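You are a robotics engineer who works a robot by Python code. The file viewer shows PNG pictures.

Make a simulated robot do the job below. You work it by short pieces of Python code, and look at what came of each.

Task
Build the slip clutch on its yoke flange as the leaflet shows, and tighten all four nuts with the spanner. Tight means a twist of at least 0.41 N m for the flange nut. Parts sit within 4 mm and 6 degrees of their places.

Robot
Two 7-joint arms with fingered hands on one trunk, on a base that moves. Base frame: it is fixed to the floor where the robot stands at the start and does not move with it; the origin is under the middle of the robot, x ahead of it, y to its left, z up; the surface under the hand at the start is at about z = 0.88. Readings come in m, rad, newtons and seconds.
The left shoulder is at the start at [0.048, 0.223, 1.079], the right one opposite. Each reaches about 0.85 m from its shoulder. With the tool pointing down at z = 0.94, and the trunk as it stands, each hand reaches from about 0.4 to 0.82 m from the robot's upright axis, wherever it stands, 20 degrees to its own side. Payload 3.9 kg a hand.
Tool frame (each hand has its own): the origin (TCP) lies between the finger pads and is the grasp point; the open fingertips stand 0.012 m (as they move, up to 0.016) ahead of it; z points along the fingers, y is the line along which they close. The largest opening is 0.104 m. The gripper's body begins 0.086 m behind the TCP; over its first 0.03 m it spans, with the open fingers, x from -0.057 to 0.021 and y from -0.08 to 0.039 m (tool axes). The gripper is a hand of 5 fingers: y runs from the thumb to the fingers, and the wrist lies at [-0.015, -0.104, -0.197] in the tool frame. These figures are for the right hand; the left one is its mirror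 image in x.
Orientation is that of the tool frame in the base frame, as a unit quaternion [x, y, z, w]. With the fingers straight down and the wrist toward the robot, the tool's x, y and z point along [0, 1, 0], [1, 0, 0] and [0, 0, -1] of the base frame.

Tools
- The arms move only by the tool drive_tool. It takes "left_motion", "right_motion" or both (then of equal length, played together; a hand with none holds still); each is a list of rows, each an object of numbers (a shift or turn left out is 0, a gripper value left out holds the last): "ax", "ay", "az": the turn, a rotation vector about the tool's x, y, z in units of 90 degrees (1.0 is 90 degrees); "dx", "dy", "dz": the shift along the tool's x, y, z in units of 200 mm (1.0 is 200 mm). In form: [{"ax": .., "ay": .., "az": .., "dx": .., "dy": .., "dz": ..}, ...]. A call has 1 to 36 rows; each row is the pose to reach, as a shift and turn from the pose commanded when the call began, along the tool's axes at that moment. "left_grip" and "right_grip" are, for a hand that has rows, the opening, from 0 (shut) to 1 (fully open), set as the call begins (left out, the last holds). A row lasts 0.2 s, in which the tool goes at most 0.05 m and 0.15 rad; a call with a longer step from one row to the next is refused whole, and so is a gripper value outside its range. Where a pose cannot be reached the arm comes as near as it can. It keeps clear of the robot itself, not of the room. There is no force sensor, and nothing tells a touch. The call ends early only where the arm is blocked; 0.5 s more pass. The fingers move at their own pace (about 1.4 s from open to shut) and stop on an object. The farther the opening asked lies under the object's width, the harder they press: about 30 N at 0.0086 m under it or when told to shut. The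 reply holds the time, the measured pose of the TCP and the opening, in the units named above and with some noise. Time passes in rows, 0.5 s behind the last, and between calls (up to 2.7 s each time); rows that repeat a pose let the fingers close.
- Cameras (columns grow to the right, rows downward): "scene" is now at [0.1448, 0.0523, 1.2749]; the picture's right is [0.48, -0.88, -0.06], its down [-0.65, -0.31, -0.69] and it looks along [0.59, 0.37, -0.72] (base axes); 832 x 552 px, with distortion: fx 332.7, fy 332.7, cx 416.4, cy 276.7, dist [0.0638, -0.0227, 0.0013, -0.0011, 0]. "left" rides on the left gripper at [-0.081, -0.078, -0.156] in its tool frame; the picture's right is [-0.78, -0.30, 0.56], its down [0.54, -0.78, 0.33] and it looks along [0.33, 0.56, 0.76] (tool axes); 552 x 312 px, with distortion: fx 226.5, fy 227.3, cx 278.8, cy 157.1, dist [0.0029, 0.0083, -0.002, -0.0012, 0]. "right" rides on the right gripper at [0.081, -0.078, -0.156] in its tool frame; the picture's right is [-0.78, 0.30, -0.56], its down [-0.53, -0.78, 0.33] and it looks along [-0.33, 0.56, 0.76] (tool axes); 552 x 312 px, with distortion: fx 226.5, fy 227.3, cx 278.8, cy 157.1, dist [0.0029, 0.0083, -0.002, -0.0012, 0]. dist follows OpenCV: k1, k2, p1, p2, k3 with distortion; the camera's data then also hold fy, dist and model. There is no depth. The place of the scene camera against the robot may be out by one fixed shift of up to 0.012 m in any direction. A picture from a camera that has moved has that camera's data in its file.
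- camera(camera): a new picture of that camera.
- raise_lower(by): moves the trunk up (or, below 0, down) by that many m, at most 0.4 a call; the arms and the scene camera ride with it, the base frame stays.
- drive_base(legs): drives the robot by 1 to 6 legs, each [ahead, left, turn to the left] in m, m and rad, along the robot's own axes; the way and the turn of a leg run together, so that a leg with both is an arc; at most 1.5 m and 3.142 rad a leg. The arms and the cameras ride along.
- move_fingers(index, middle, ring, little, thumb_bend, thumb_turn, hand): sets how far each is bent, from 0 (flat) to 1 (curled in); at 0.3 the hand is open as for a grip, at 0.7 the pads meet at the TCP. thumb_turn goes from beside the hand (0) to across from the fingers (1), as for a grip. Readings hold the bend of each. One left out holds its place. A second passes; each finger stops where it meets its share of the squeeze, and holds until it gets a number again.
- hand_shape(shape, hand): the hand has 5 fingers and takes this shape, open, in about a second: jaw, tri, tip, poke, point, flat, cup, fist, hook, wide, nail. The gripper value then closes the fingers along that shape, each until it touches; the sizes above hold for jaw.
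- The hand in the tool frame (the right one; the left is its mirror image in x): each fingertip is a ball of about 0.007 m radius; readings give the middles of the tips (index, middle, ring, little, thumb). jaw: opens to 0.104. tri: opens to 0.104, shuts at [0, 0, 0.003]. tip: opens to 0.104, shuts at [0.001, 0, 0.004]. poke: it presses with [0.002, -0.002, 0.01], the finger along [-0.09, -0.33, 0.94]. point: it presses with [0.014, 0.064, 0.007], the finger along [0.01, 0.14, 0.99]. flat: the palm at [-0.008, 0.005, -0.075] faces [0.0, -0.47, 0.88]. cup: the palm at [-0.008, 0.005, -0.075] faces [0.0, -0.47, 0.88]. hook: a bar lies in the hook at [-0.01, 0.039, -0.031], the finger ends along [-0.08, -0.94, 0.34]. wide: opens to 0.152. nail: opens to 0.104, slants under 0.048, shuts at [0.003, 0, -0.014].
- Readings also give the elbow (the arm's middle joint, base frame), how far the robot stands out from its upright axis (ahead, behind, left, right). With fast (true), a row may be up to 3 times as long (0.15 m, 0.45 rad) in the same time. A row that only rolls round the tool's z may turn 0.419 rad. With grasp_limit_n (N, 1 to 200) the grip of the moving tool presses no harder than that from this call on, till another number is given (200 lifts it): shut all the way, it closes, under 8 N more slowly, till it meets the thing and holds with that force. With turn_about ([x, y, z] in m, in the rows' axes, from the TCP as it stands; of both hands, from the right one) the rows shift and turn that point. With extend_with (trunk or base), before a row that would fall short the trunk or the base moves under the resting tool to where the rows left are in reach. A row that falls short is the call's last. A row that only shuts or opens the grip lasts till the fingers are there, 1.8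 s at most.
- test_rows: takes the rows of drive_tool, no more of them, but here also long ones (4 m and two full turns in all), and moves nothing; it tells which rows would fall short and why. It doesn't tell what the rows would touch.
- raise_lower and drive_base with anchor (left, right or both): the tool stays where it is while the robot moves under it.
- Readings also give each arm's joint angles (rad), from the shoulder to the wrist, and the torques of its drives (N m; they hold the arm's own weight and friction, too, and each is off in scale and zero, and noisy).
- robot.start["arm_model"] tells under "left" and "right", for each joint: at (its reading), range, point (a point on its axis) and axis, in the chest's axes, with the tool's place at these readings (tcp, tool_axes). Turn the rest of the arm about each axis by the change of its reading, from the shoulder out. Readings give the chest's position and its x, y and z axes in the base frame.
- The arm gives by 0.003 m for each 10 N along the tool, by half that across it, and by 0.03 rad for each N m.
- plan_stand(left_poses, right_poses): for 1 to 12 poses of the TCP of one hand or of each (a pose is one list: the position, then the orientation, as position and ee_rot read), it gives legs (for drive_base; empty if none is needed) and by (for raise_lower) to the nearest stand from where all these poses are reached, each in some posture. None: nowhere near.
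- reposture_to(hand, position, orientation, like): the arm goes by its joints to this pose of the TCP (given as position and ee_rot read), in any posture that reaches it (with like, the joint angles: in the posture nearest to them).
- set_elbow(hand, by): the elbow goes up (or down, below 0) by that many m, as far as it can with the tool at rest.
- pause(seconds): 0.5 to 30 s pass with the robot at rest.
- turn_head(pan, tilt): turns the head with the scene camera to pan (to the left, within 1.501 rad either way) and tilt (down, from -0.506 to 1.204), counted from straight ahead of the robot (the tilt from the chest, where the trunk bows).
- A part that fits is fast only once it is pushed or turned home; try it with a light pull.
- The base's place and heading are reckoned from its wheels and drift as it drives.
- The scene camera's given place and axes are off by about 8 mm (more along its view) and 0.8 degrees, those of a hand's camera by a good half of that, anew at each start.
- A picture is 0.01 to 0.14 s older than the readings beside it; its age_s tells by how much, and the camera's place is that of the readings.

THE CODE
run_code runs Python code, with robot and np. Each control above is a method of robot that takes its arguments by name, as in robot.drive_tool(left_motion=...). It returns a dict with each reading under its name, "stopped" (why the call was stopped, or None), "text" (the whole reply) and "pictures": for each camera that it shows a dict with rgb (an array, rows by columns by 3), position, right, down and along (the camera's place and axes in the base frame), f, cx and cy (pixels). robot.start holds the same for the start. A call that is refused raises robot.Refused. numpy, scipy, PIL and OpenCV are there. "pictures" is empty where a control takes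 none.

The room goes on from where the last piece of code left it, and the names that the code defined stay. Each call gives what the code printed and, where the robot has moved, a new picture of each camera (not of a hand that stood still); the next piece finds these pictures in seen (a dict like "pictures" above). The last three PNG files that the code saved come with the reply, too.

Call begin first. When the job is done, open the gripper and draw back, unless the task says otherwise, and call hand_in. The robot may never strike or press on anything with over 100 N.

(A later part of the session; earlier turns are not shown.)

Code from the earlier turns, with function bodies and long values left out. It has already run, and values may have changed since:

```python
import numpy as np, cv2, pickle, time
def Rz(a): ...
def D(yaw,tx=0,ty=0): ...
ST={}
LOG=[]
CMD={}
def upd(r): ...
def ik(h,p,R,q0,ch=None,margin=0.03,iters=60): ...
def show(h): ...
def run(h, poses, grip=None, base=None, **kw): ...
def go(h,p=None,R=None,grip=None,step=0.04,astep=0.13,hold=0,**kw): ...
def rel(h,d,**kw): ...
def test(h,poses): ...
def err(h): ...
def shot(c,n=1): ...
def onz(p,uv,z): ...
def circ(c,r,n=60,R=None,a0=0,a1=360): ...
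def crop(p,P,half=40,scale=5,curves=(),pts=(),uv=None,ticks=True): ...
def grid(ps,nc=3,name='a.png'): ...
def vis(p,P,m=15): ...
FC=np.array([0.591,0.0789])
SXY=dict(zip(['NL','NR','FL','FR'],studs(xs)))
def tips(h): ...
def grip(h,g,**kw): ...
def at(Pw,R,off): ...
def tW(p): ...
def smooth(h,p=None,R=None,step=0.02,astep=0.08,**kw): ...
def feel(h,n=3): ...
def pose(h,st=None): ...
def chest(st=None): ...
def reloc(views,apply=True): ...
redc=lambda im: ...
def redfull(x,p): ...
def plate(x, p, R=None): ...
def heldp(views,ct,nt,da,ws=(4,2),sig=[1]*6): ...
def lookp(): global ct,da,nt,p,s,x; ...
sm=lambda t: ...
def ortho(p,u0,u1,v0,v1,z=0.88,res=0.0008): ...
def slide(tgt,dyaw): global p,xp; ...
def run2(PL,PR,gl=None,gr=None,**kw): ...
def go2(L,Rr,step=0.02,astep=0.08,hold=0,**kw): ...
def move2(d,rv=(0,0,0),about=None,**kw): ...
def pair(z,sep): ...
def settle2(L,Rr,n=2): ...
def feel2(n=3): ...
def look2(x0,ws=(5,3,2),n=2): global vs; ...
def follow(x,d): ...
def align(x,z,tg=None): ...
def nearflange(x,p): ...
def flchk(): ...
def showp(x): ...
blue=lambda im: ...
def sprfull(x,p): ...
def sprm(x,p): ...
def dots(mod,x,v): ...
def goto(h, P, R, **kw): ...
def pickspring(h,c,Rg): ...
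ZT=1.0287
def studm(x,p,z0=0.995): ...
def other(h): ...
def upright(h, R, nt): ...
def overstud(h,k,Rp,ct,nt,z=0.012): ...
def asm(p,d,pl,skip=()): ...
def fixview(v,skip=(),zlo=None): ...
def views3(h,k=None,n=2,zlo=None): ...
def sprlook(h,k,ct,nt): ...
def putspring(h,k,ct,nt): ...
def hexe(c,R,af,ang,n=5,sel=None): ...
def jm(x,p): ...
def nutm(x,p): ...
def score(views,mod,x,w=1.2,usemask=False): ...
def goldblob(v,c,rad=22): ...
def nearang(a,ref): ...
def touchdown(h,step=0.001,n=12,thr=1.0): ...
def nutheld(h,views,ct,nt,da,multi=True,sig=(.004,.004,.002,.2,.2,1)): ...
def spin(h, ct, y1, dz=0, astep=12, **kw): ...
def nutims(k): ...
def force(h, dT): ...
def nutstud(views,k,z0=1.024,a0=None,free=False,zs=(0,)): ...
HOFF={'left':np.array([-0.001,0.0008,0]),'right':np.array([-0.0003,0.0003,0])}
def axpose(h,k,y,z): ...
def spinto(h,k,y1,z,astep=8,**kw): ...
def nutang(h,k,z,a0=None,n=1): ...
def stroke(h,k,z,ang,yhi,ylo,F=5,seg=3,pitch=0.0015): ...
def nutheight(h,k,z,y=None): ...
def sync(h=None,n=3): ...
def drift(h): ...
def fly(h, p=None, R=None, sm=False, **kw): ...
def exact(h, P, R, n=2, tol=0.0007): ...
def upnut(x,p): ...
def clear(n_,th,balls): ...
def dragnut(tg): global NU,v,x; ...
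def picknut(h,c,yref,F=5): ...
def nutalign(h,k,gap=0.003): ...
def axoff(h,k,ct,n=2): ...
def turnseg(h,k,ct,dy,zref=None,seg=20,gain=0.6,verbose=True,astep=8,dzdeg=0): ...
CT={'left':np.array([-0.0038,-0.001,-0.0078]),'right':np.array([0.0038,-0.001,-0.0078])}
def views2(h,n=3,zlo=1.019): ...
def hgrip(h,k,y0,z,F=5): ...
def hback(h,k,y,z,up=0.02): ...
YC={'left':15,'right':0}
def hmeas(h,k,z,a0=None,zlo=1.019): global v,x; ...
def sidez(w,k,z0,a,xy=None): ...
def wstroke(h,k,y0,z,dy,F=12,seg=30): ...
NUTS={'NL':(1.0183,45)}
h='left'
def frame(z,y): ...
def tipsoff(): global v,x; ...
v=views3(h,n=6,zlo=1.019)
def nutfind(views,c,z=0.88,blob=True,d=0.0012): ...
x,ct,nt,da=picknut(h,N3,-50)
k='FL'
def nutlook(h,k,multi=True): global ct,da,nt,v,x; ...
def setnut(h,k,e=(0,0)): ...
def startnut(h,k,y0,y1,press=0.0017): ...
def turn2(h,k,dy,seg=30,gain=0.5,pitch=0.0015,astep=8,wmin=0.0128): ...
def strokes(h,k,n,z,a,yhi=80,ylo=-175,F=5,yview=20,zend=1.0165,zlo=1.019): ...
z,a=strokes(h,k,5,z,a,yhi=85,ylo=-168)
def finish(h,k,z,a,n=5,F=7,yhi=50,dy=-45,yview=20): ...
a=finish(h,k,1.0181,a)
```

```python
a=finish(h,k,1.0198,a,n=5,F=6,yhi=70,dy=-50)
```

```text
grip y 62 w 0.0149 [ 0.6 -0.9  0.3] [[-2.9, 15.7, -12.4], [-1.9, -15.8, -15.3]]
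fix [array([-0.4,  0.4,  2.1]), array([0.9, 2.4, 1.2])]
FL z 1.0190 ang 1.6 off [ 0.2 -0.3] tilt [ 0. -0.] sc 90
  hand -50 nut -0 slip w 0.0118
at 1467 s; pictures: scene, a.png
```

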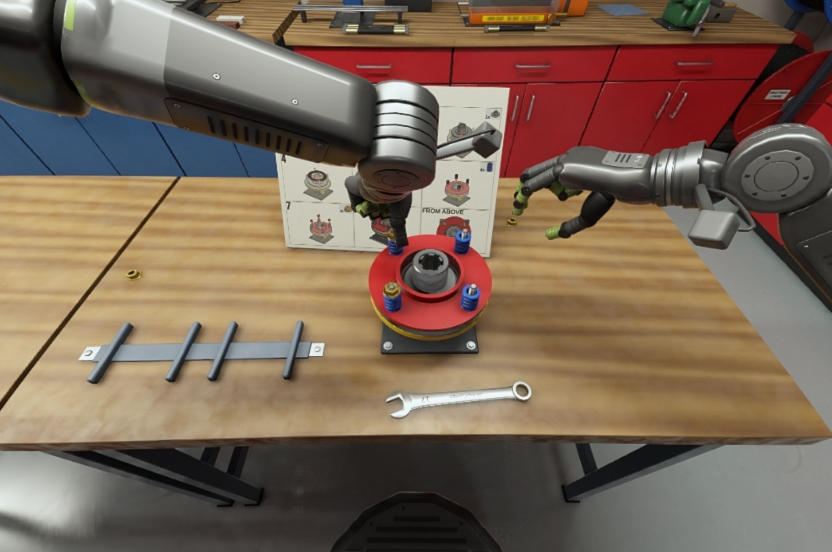

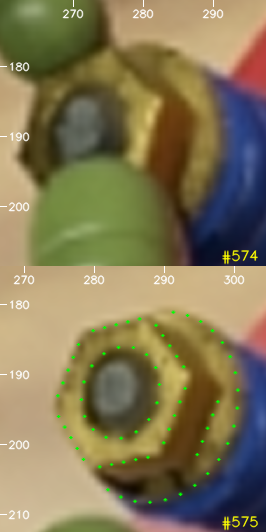

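```python
NUTS['FL']=(1.0183,2)
fly(h,[0.63,0.22,1.08],D(20))
s=shot('scene',3); N1=goldblob(s,np.array([0.679,0.636,0.886])); print(N1)
for y in(-10,10,30,50): print(y,ik(h,np.array([N1[0],N1[1],0.873]),D(y),ST['left_joint angles'])[1])
print(test(h,[(np.array([N1[0],N1[1],1.0]),D(30)),(np.array([N1[0],N1[1],0.873]),D(30))])[:300])
```

```text
[0.6941 0.658  0.886 ]
-10 0.0002593436617213462
10 1.620986666118446e-05
30 0.00024072877737190594
50 2.6348704181521087e-05
every row is in reach
left fingertips at the last pose, as now bent (base frame): [[0.499, 0.844, 0.886], [0.47, 0.83, 0.921], [0.457, 0.839, 0.928], [0.447, 0.845, 0.935], [0.463, 0.806, 0.888]]
at 1468 s; pictures: scene, left
```

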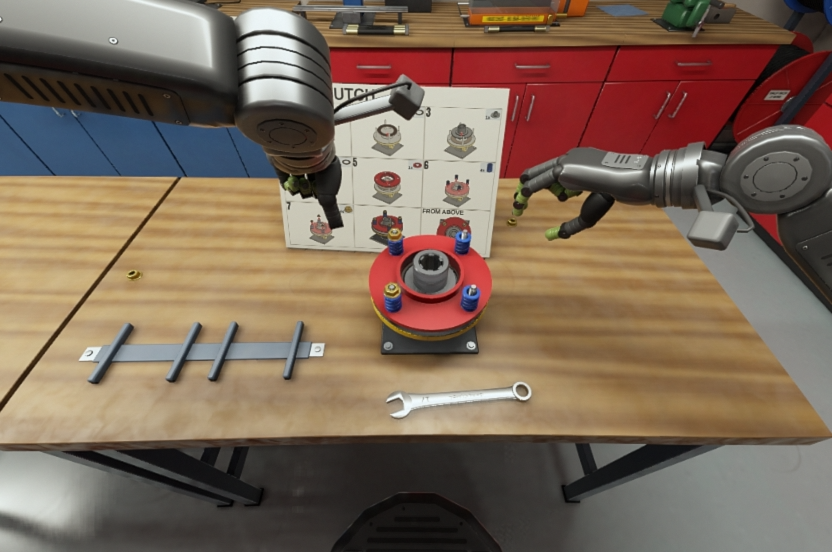

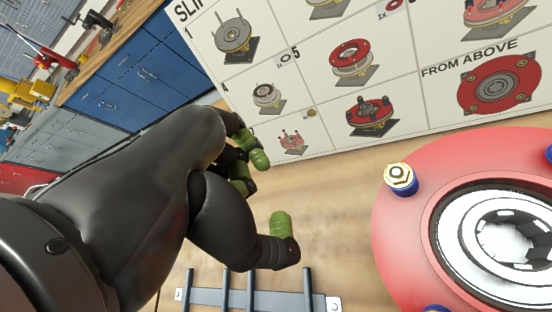

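```python
N1=onz(s,(133.5,274),0.886); print(N1)
fly(h,[0.62,0.45,1.06],D(20)); fly(h,[N1[0]-0.01,N1[1]+0.01,0.95],D(20))
w1=shot(h,3); x=nutfind([w1],N1); grid([crop(w1,N1,40,6,dots(nutm,x,w1))])
```

```text
[0.6781 0.6334 0.886 ]
nut [ 0.6789  0.6345  0.88   -0.     -0.     -0.2625] score 49
at 1473 s; pictures: scene, left, a.png
```

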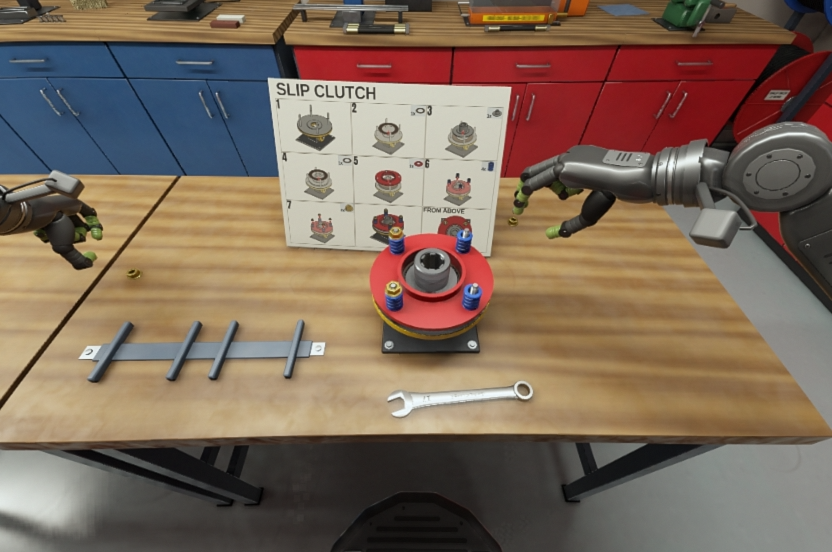

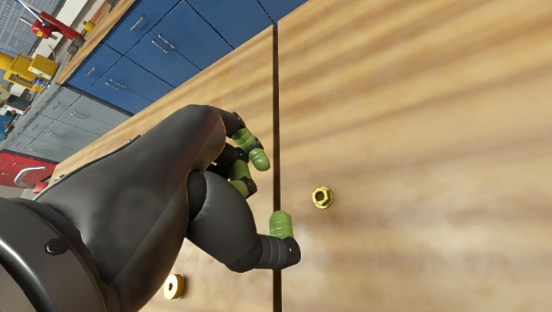

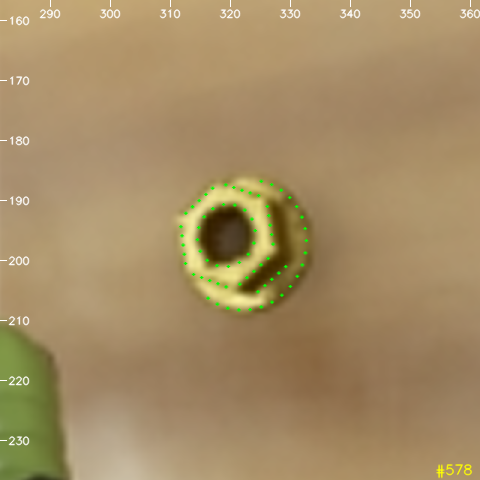

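```python
N1=x[:3].copy(); x,ct,nt,da=picknut(h,N1,25)
```

```text
nut [ 0.6789  0.6344  0.88   -0.      0.     -0.2068] score 43
nut [ 0.68    0.6335  0.88   -0.      0.      0.2304] score 35
[ 0.1  1.  -2.6]
down [0.6775 0.6373 0.8745] [-1.9 -0.4  2.7]
w 0.0145 0.0137
nut [0.6777 0.6349 0.9103 0.0732 0.1478 0.3357] ct [-1.4 -1.7 -3.7] nt [-0.127  0.101] da 10.5 sc 36
at 1486 s; pictures: scene, left, a.png
```

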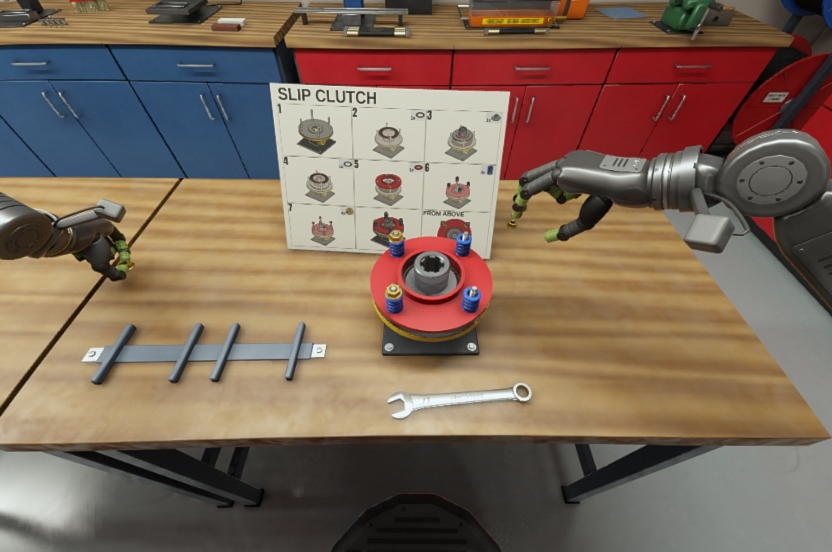

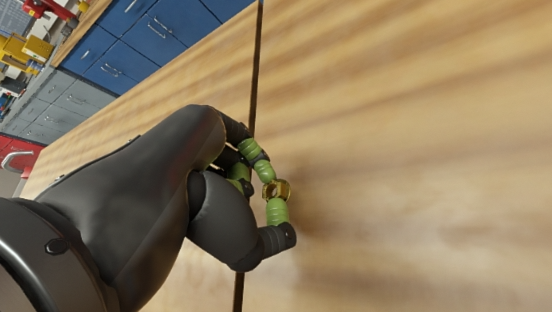

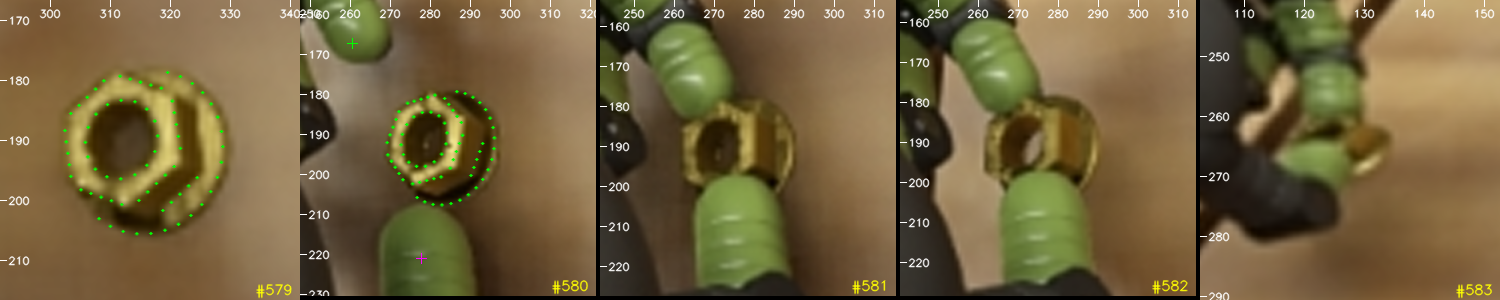

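```python
def regrip(h,c,yref,zdown=0.8725):
    sx=-1 if h=='left' else 1; off=[sx*0.003,-0.001,0]
    v=shot(h,3); x=nutfind([v],c,blob=False,d=0.002); ims=[crop(v,x[:3],37,4,dots(nutm,x,v),pts=tW(v)[[0,4]])]
    Rg=D(nearang(x[5]*100,yref)); Pg=at([*x[:2],0.877],Rg,off); go(h,Pg,Rg,step=0.004); print(exact(h,Pg,Rg,2))
    for i in range(10):
        rel(h,[0,0,-0.001]); P,T=feel(h,2)
        if P[2]<zdown or err(h)[0][2]>3.2: break
    print('down',P,err(h)[0])
    grip(h,0.0,grasp_limit_n=5,hold=3); w=ST[h+'_width']; v=shot(h,2); ims+=[crop(v,x[:3],37,4)]
    rel(h,[0,0,0.032],step=0.008); v=shot(h,3); ims+=[crop(v,x[:3]+[0,0,0.03],37,4)]; print('w',w,ST[h+'_width']); grid(ims,3)
    return nutheld(h,[v],np.array([sx*0.004,-0.001,-0.008]),np.array([0,0,-1.]),0,sig=(.004,.004,.0005,.1,.1,1))
sync(h); p0=CMD[h][0]; go(h,[p0[0],p0[1],0.8755],step=0.006); print(pose(h)[0]); grip(h,0.33,hold=1); rel(h,[0,0,0.01],step=0.005)
x,ct,nt,da=regrip(h,N1,30)
```

```text
[0.679  0.6358 0.8757]
nut [ 0.68    0.634   0.88   -0.      0.     -0.2787] score 42
[-0.5  0.8  1.3]
down [0.6795 0.6365 0.8721] [-0.2317  0.2763 -0.6   ]
w 0.0172 0.0189
nut [0.6798 0.6348 0.9124 0.004  0.0402 0.3072] ct [-0.9 -0.8 -8.1] nt [-0.024  0.034] da -1.5 sc 34
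at 1498 s; pictures: scene, left, a.png
```

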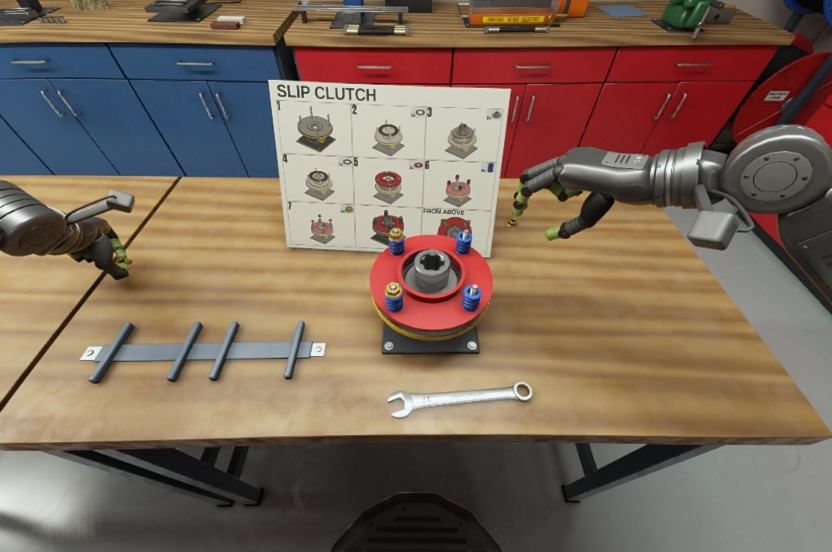

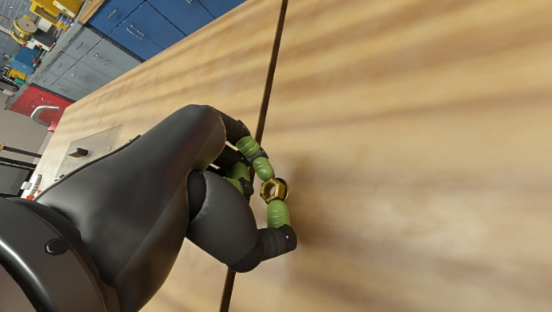

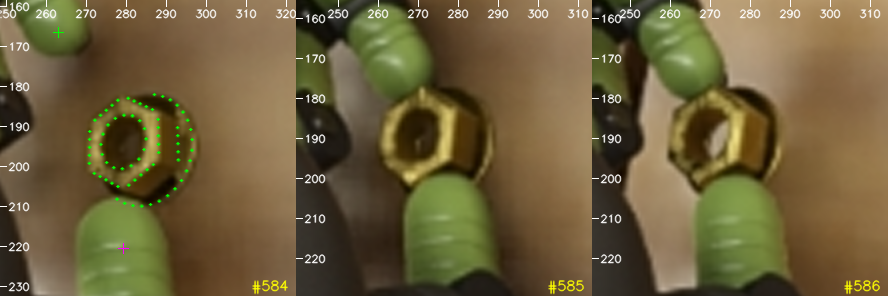

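```python
ims=[]
for i in range(3):
    upd(robot.pause(seconds=1.5)); w1=shot(h,2); ims.append(crop(w1,None,25,8,uv=(275,190))); print(ST['left_width'],(tips(h)[[0,4]]*1000).round(1).tolist())
grid(ims+[crop(LOG[523],None,25,8,uv=(275,190))],4)
```

```text
0.0189 [[-3.1, 15.7, -14.5], [-2.7, -17.7, -15.7]]
0.0189 [[-3.1, 15.7, -14.5], [-2.7, -17.7, -15.7]]
0.0189 [[-3.1, 15.7, -14.5], [-2.7, -17.7, -15.7]]
at 1502 s; pictures: scene, a.png
```

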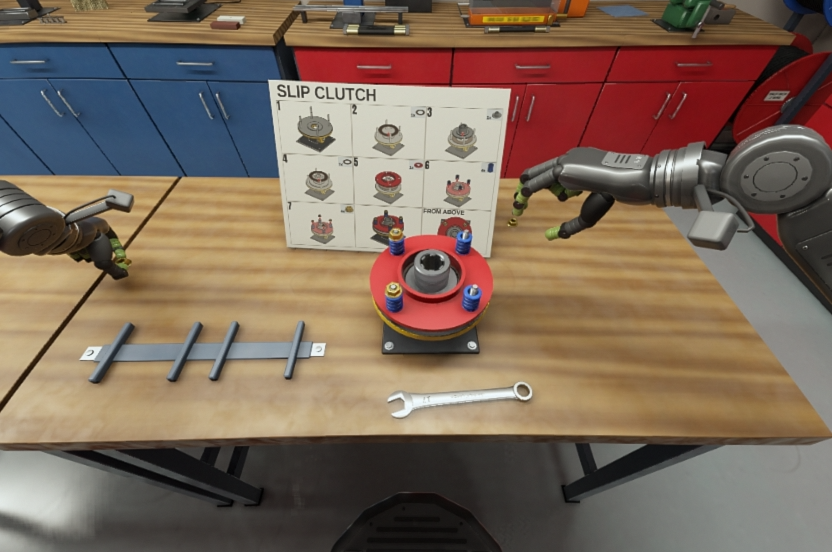

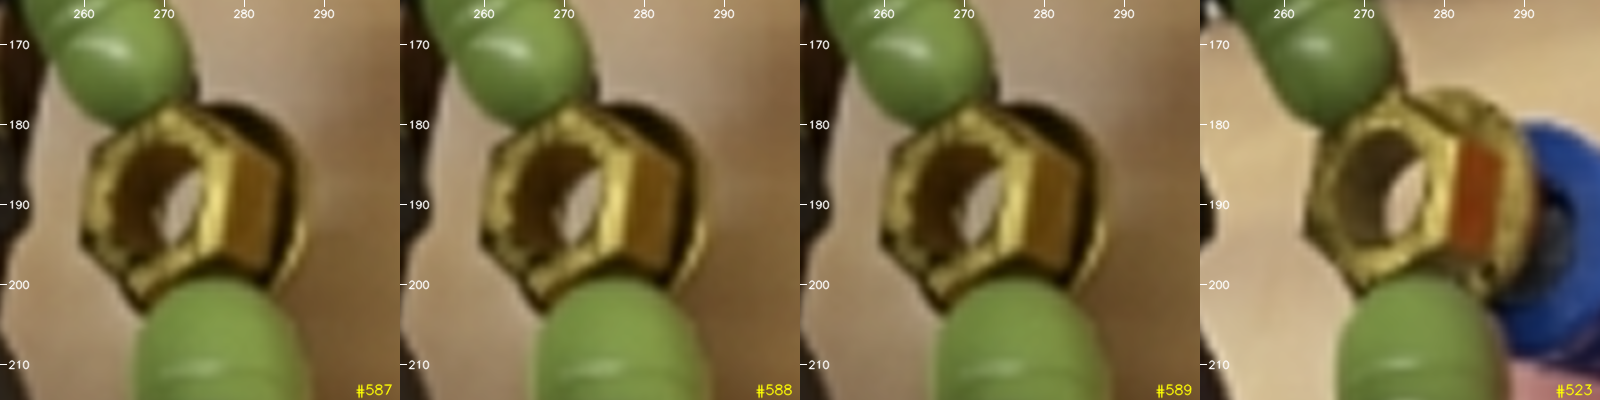

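```python
fly('right',[0.57,-0.185,1.07],D(60,-25)); k='NR'; Rg=D(15)
smooth(h,[0.66,0.6,1.0],step=0.02); smooth(h,[0.56,0.3,1.08],Rg,step=0.025)
P=at([*SXY[k],ZT+0.012]+HOFF[h],Rg,ct); fly(h,P+[0,0,0.04],Rg,sm=True,step=0.025); fly(h,P,Rg,step=0.01); exact(h,P,Rg,1); show(h); show('right')
e=nutlook(h,k)
grid(nutims(k)+[crop(w,[*SXY[k],1.035],hf,sc) for w,hf,sc in zip(v,(25,19,19),(6,8,8))],3)
```

```text
left p [0.5361 0.0251 1.0329] yaw 15.0 z [ 0.      0.0028 -1.    ] w 0.0189 q [ 1.9   0.01 -1.76  1.89  1.27 -1.65  2.14] elb [0.48  0.305 1.305]
right p [ 0.5721 -0.1892  1.0712] yaw 59.6 z [ 0.2104  0.3645 -0.9071] w 0.0418 q [ 0.38  1.3  -0.17  1.92  2.09 -1.   -0.77] elb [ 0.214 -0.438  1.131]
fix [array([ 2.3,  3.6, -2.2]), array([ 0.9,  0. , -0.9]), array([-1. ,  2.9, -0.8])]
nut [0.5325 0.0211 1.0413 0.0265 0.0504 0.1295] ct [-0.  -1.3 -6.3] nt [-0.036  0.043] da -2.1 sc 63
off [-3.8 -1.8] gap 12.6
at 1517 s; pictures: scene, right, left, a.png
```

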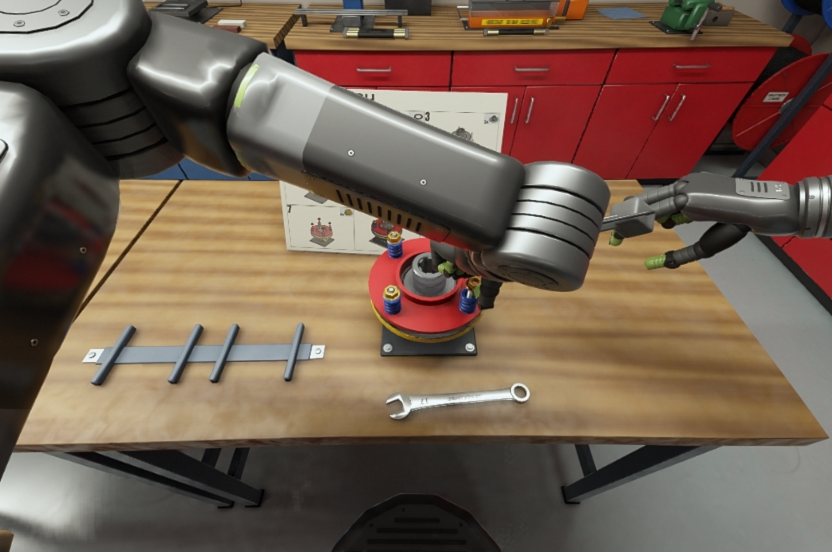

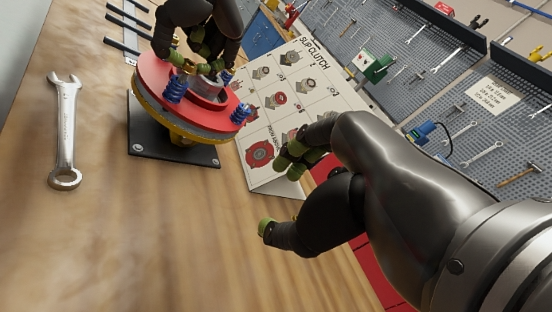

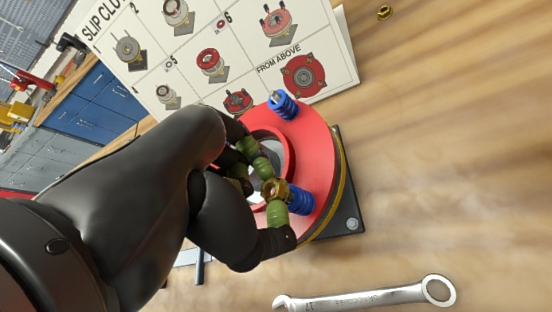

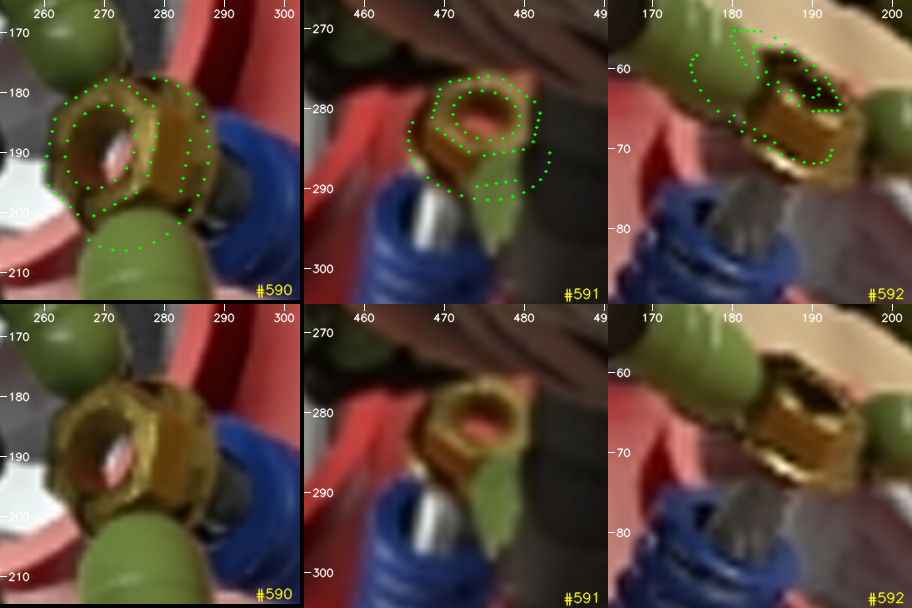

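```python
TYP={'left':np.array([-0.0003,0.0008,0.001]),'right':np.array([0.0005,0.0012,0.0])}
def settyp(w):
    d=TYP[w['name']]-w.get('fix',np.zeros(3)); w['position']=w['position']-d; w['tp']=w['tp']-d; w['fix']=TYP[w['name']].copy()
def studpts(k): return [np.vstack([circ([*SXY[k],ZT],0.0033,12),circ([*SXY[k],1.018],0.0125,24)])]
def nutlook(h,k,multi=True,useS=True):
    global ct,nt,da,v,x
    v=views3(h,n=3,zlo=1.019); 
    if np.linalg.norm(v[0]['fix']-TYP[h])>0.002: settyp(v[0])
    vv=[w for w in v if useS or w['name']!='scene']; x,ct,nt,da=nutheld(h,vv,ct,nt,da,multi); e=x[:2]-SXY[k]; print('off',(e*1000).round(1),'gap %.1f'%((x[2]-ZT)*1000)); return e
def nutims(k): return [crop(w,[*SXY[k],1.032],hf,sc,dots(nutm,x,w)+studpts(k)) for w,hf,sc in zip(v,(25,19,19),(8,10,10))]
ct=np.array([-0.002,-0.001,-0.008]); e=nutlook(h,k); grid(nutims(k),3)
```

```text
fix [array([ 2.4,  3.7, -2.3]), array([ 0.8,  0.1, -0.8]), array([ 3.4,  8.3, -3.4])]
nut [ 0.5344  0.0216  1.0407 -0.0167 -0.0013  0.1045] ct [-2.  -2.6 -8.8] nt [0.019 0.004] da -4.6 sc 93
off [-2.  -1.3] gap 12.0
at 1517 s; pictures: a.png
```

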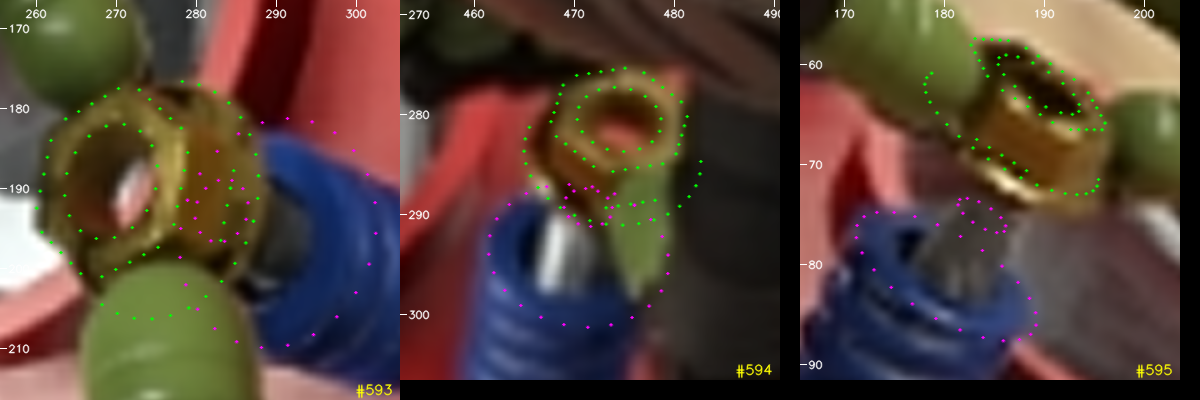

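```python
sync(h); P=CMD[h][0]+[0.0018,0.001,-0.009]; go(h,P,step=0.004); exact(h,P,Rg,2); e=nutlook(h,k); grid(nutims(k)+[crop(w,[*SXY[k],1.032],hf,sc) for w,hf,sc in zip(v,(25,19,19),(8,10,10))],3)
```

```text
fix [array([ 1.6,  2.3, -0.7]), array([ 0.8,  0.2, -0.7]), array([ 1.9,  3.7, -1.1])]
nut [ 0.5373  0.0226  1.0317 -0.0022  0.0052  0.1293] ct [-2.3 -1.5 -8.8] nt [-0.003 -0.001] da -2.1 sc 93
off [ 1.  -0.3] gap 3.0
at 1519 s; pictures: scene, left, a.png
```

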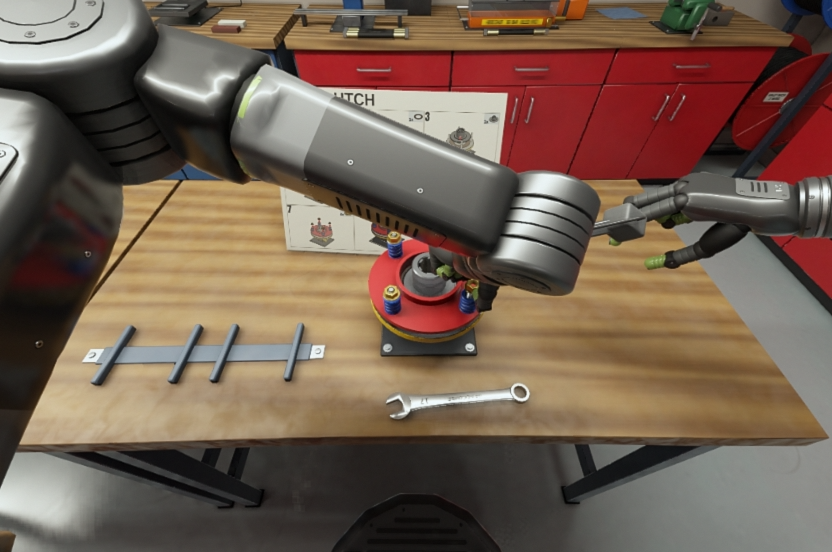

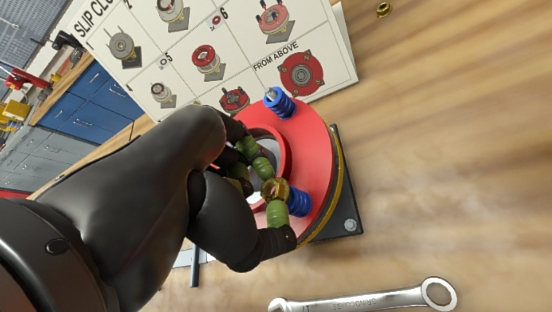

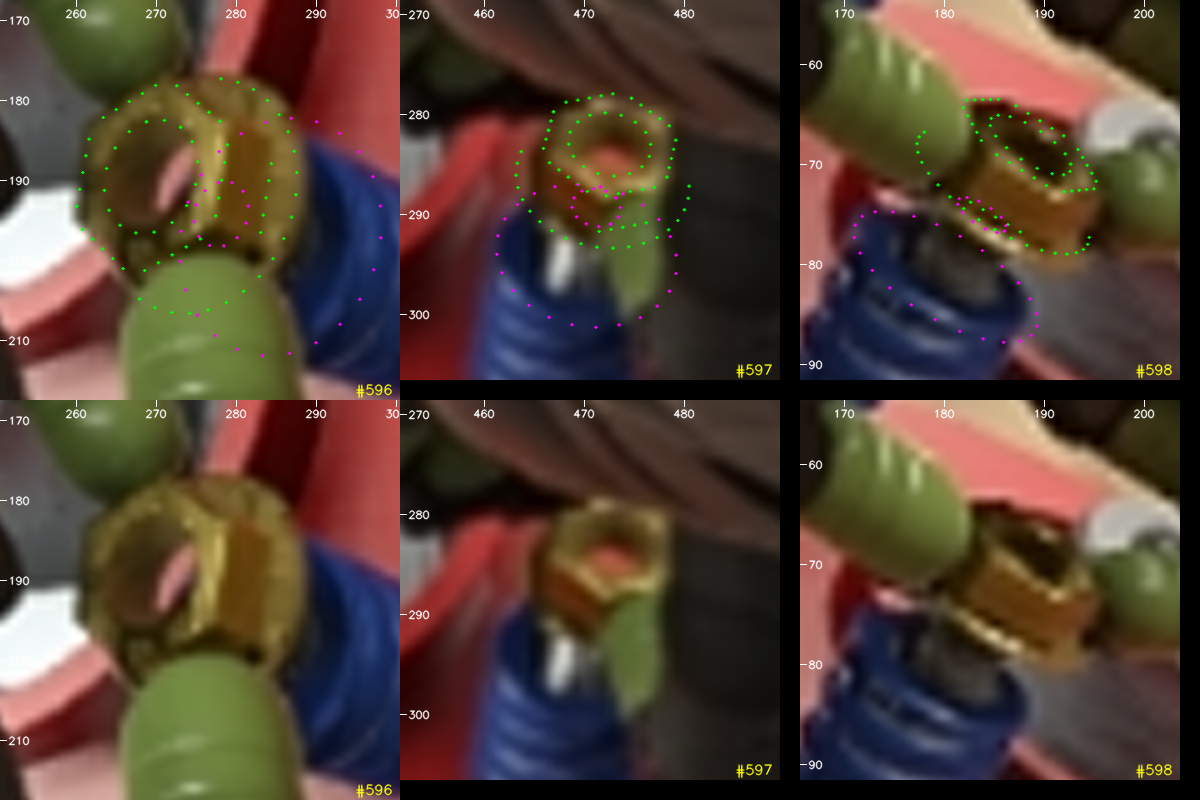

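```python
CT0=CT[h].copy(); CT[h]=np.array([-0.0026,-0.0012,-0.0078])
setnut(h,k,e); e=nutlook(h,k); grid(nutims(k)+[crop(w,[*SXY[k],1.032],hf,sc) for w,hf,sc in zip(v,(25,19,19),(8,10,10))],3)
```

```text
0 nut [ 2.  -1.  -0.2] F [-0.1 -0.3  0.1] err z -0.2 tips z [-14.5 -15.7]
1 nut [ 1.9 -0.9 -2.5] F [-0.8 -0.1  0.1] err z -1.5 tips z [-14.5 -15.7]
2 nut [ 2.2  0.1 -3.2] F [ 0.3 -0.1 -1.1] err z -1.2 tips z [-14.5 -15.7]
3 nut [ 2.3  0.1 -3.3] F [-2.9  1.1  3.2] err z -0.3 tips z [-14.5 -15.7]
4 nut [ 2.2  0.1 -3.3] F [-1.2  0.1  1. ] err z 0.7 tips z [-14.5 -15.7]
5 nut [ 1.1  0.  -3.3] F [-1.2  0.1  2.8] err z 1.7 tips z [-14.5 -15.7]
6 nut [ 1.   0.1 -3.4] F [-1.5  0.5  3.1] err z 2.6 tips z [-14.5 -15.7]
fix [array([-0.4,  2.5,  0.7]), array([-3.4, -0.8,  4.9]), array([ 4.2,  5.6, -1.9])]
nut [ 0.5376  0.0241  1.0236 -0.0239  0.0032  0.1804] ct [ 0.   0.3 -6.8] nt [0.014 0.007] da 3.0 sc 89
off [1.2 1.2] gap -5.1
at 1523 s; pictures: scene, left, a.png
```

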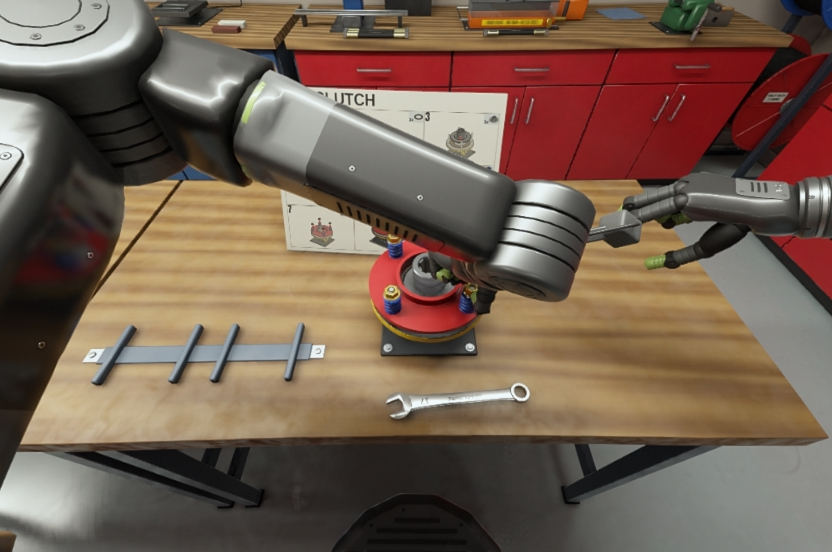

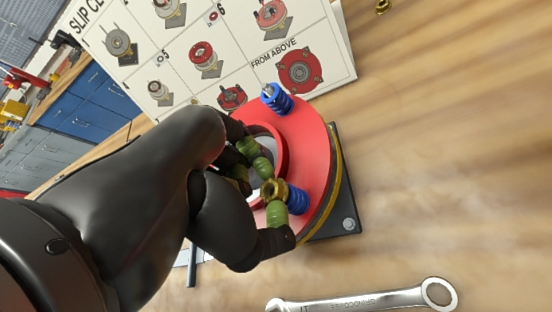

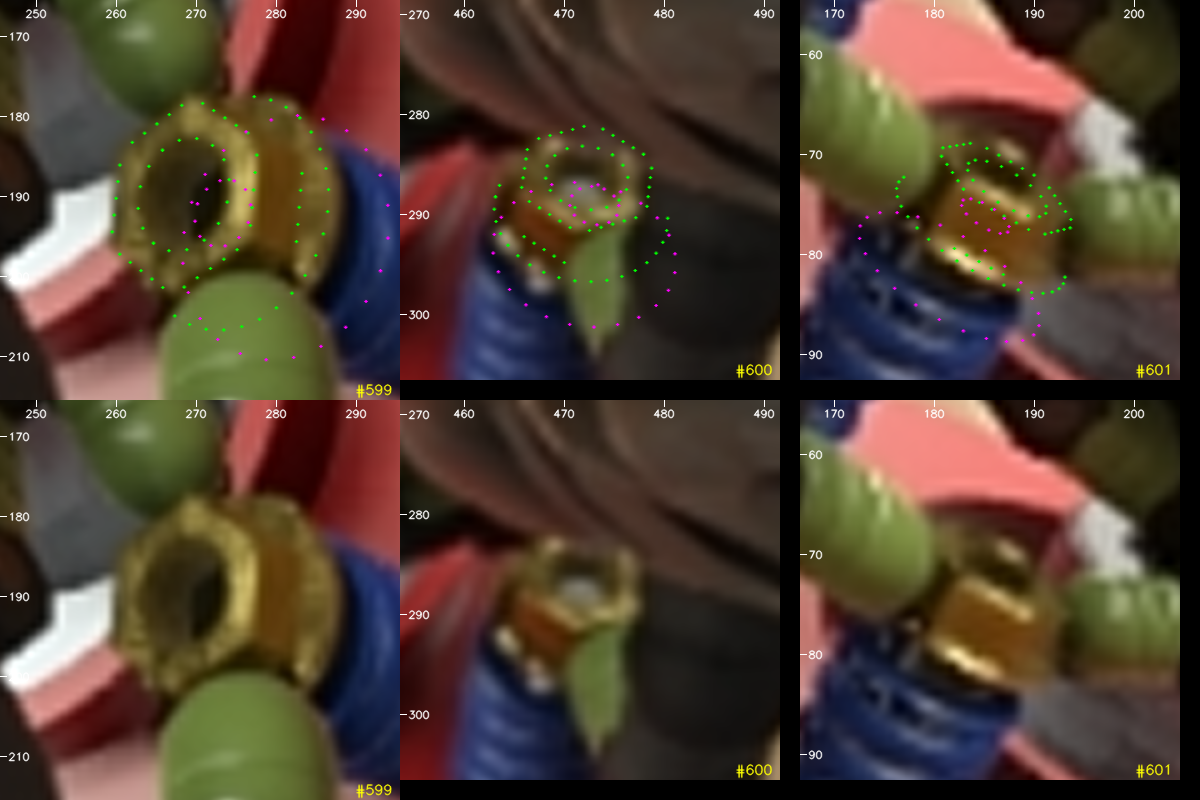

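```python
startnut(h,k,15,-175); show(h)
```

```text
yaw -4.2 (cmd -4.0) off [1.3 0.4] z 1.0256 cmdz 1.0236 w 0.0178 tips [[-3.1, 15.7, -14.5], [-3.1, -17.9, -15.4]]
yaw -23.1 (cmd -23.0) off [ 1.2 -0. ] z 1.0239 cmdz 1.0236 w 0.0178 tips [[-3.1, 15.7, -14.5], [-3.1, -17.9, -15.4]]
yaw -41.9 (cmd -42.0) off [ 0.1 -0.3] z 1.0240 cmdz 1.0236 w 0.0178 tips [[-3.1, 15.7, -14.5], [-3.1, -16.4, -15.1]]
yaw -61.2 (cmd -61.0) off [ 1.4 -1.1] z 1.0253 cmdz 1.0236 w 0.0176 tips [[-3.1, 15.7, -14.5], [-2.0, -17.0, -15.7]]
yaw -80.1 (cmd -80.0) off [ 1.3 -0.7] z 1.0251 cmdz 1.0236 w 0.0177 tips [[-3.1, 15.7, -14.5], [-2.0, -17.0, -15.7]]
yaw -99.1 (cmd -99.0) off [2.  0.6] z 1.0245 cmdz 1.0236 w 0.0179 tips [[-3.1, 15.7, -14.5], [-2.0, -17.0, -15.7]]
yaw -118.2 (cmd -118.0) off [-0.   1.1] z 1.0240 cmdz 1.0236 w 0.0175 tips [[-2.8, 14.9, -14.0], [-2.0, -17.0, -15.7]]
yaw -137.2 (cmd -137.0) off [0.2 1.2] z 1.0241 cmdz 1.0236 w 0.0176 tips [[-2.8, 14.9, -14.0], [-2.4, -17.7, -14.0]]
yaw -156.0 (cmd -156.0) off [0.2 1.7] z 1.0244 cmdz 1.0236 w 0.0170 tips [[-3.1, 14.8, -13.2], [-2.5, -18.3, -15.1]]
yaw -174.9 (cmd -175.0) off [1.  0.8] z 1.0240 cmdz 1.0236 w 0.0173 tips [[-3.1, 15.1, -13.7], [-2.5, -18.3, -15.1]]
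pull [0.  0.  0.1] [-1.8  0.4 -4.5] err -1.5
pull [-0.4 -0.8 -0.5] [-1.7  0.1 -8.7] err -4.1
pull [-0.5 -0.7 -0.2] [ -3.   -1.5 -14.1] err -5.8
left p [0.5349 0.0211 1.0155] yaw -175.1 z [ 0.0084 -0.0008 -1.    ] w 0.0163 q [ 1.58 -0.04 -1.54  1.12  2.17 -1.78 -1.82] elb [0.494 0.288 1.211]
at 1535 s; pictures: scene, left, a.png
```

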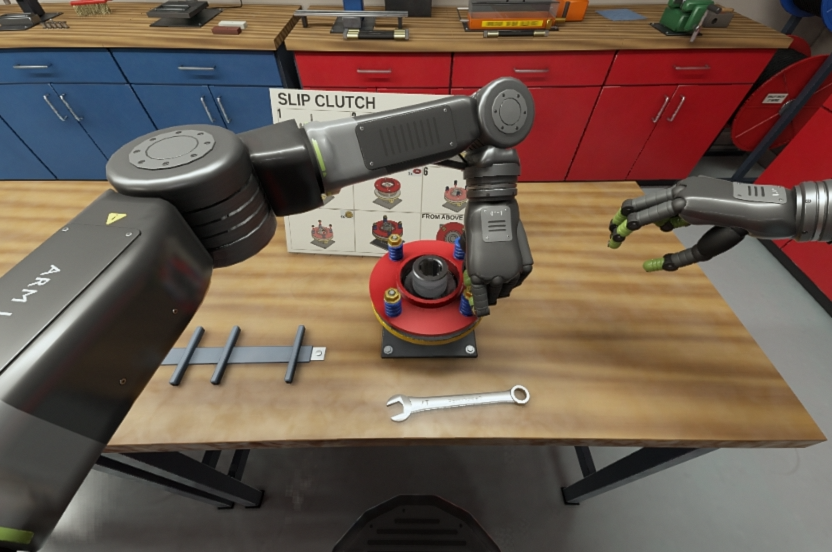

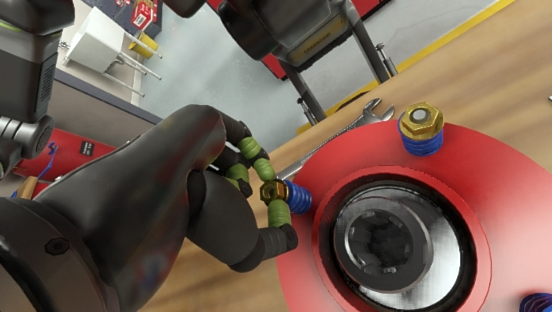

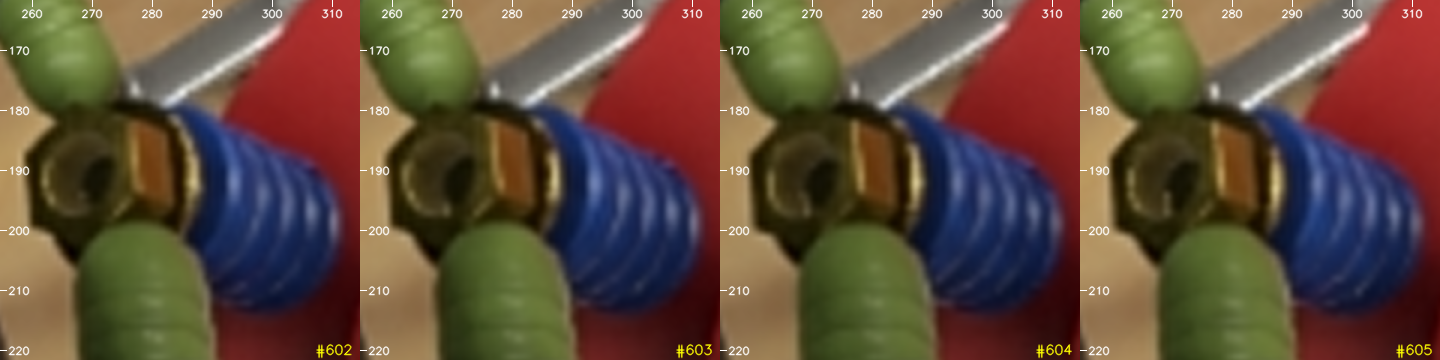

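```python
CT[h]=np.array([-0.0034,-0.001,-0.0075]); TYP['right']=np.array([0.001,0.0025,0.0]); TYP['left']=np.array([0.0,0.0012,0.0007])
def views2(h,n=3,zlo=1.019):
    v=[shot(h,n),shot(other(h),n)]; v=[v[0]]+[w for w in v[1:] if vis(w,[*FC,1.0],30)]
    f=[fixview(w,zlo=zlo) for w in v]
    for w in v:
        if np.linalg.norm(w['fix']-TYP[w['name']])>0.0025: settyp(w)
    return v
hback(h,k,20,1.024); z,a=hmeas(h,k,1.024)
z,a=strokes(h,k,4,1.0242,a,yhi=58,ylo=-195); print(z,a)
```

```text
NR z 1.0255 ang 17.6 off [0.1 1.4] tilt [-0. -0.] sc 70
grip y 18 w 0.0185 [-0.2  0.1  0.4] [[-3.2, 16.9, -14.2], [-3.3, -17.5, -15.3]]
NR z 1.0247 ang 42.0 off [ 0.5 -0.2] tilt [ 0. -0.] sc 78
  turned -213 None mx 3.1 lag -3 z pred 1.0233 meas 1.0247 [np.float64(1.0248), np.float64(1.0248)]
grip y 42 w 0.0172 [-0.6  1.  -0.9] [[-3.4, 16.0, -13.9], [-3.3, -15.1, -15.4]]
NR z 1.0238 ang 43.1 off [ 0.3 -0. ] tilt [-0. -0.] sc 80
  turned -237 None mx 2.5 lag -2 z pred 1.0228 meas 1.0238 [np.float64(1.0239), np.float64(1.0238)]
grip y 43 w 0.0183 [-0.6  2.4 -0.3] [[-2.6, 17.3, -14.4], [-2.3, -16.4, -14.9]]
NR z 1.0227 ang 40.4 off [ 0.1 -0.1] tilt [-0. -0.] sc 79
  turned -238 None mx 2.2 lag -5 z pred 1.0221 meas 1.0227 [np.float64(1.0227), np.float64(1.0226)]
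grip y 40 w 0.0165 [ 0.8 -0.3  0.9] [[-3.3, 16.3, -13.2], [-1.8, -16.8, -14.5]]
NR z 1.0212 ang 1.7 off [1.2 0.2] tilt [ 0. -0.] sc 81
  turned -235 None mx 2.3 lag 17 z pred 1.0212 meas 1.0212 [np.float64(1.0222), np.float64(1.0211)]
1.021217407054522 1.7138651670793053
at 1642 s; pictures: scene, left, a.png
```

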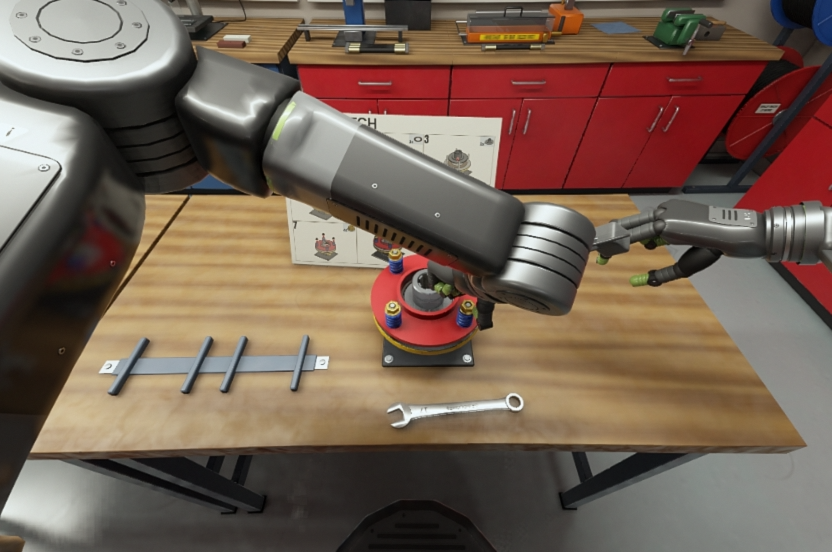

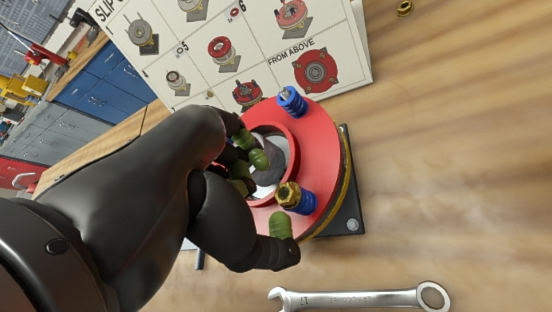

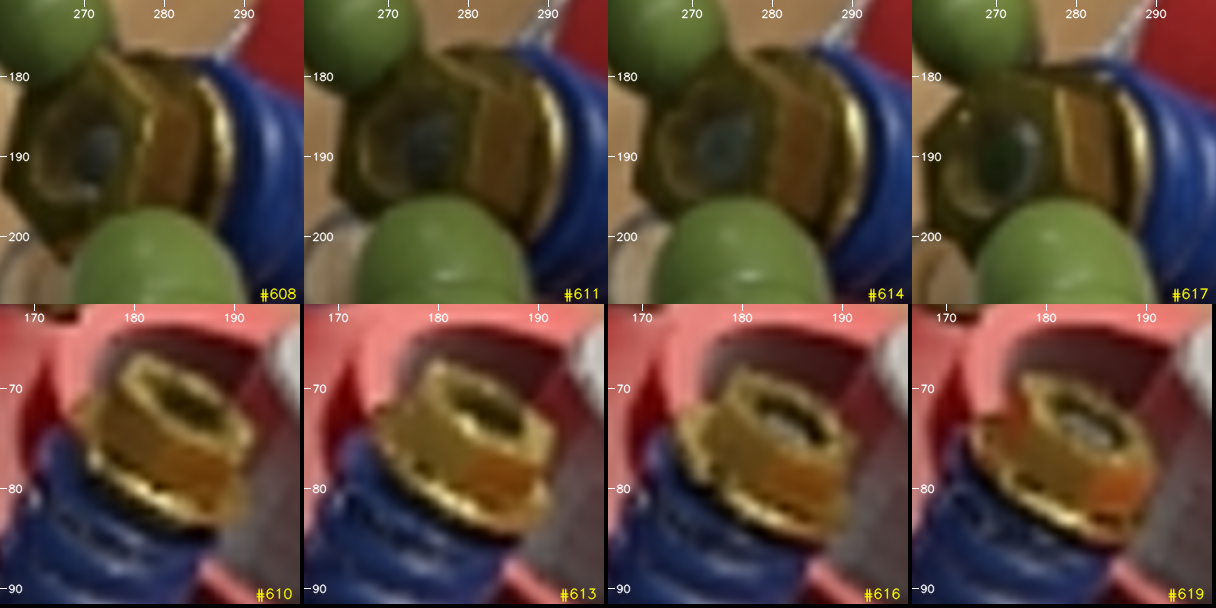

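```python
print(chest()[0]); z,a=strokes(h,k,5,z+0.0003,a,yhi=63,ylo=-195); print(z,a)
```

```text
[0.1278 0.0949 1.2406]
grip y 62 w 0.0153 [-0.   0.5 -0.3] [[-3.0, 15.0, -12.5], [-2.9, -15.4, -16.4]]
NR z 1.0179 ang 27.2 off [0.4 1.6] tilt [-0. -0.] sc 74
  turned -163 slip w 0.0123 mx 2.4 lag 8 z pred 1.0208 meas 1.0179 [np.float64(1.0204), np.float64(1.0187)]
grip y 27 w 0.0171 [ 1.4 -0.7  0.6] [[-3.2, 14.9, -14.3], [-3.5, -17.4, -14.2]]
NR z 1.0170 ang 24.7 off [0.9 2.5] tilt [ 0. -0.] sc 75
  turned -194 slip w 0.0113 mx 2.7 lag 12 z pred 1.0192 meas 1.0170 [np.float64(1.021), np.float64(1.0181)]
1.018867717809733 24.7264364533995
at 1685 s; pictures: scene, left, a.png
```

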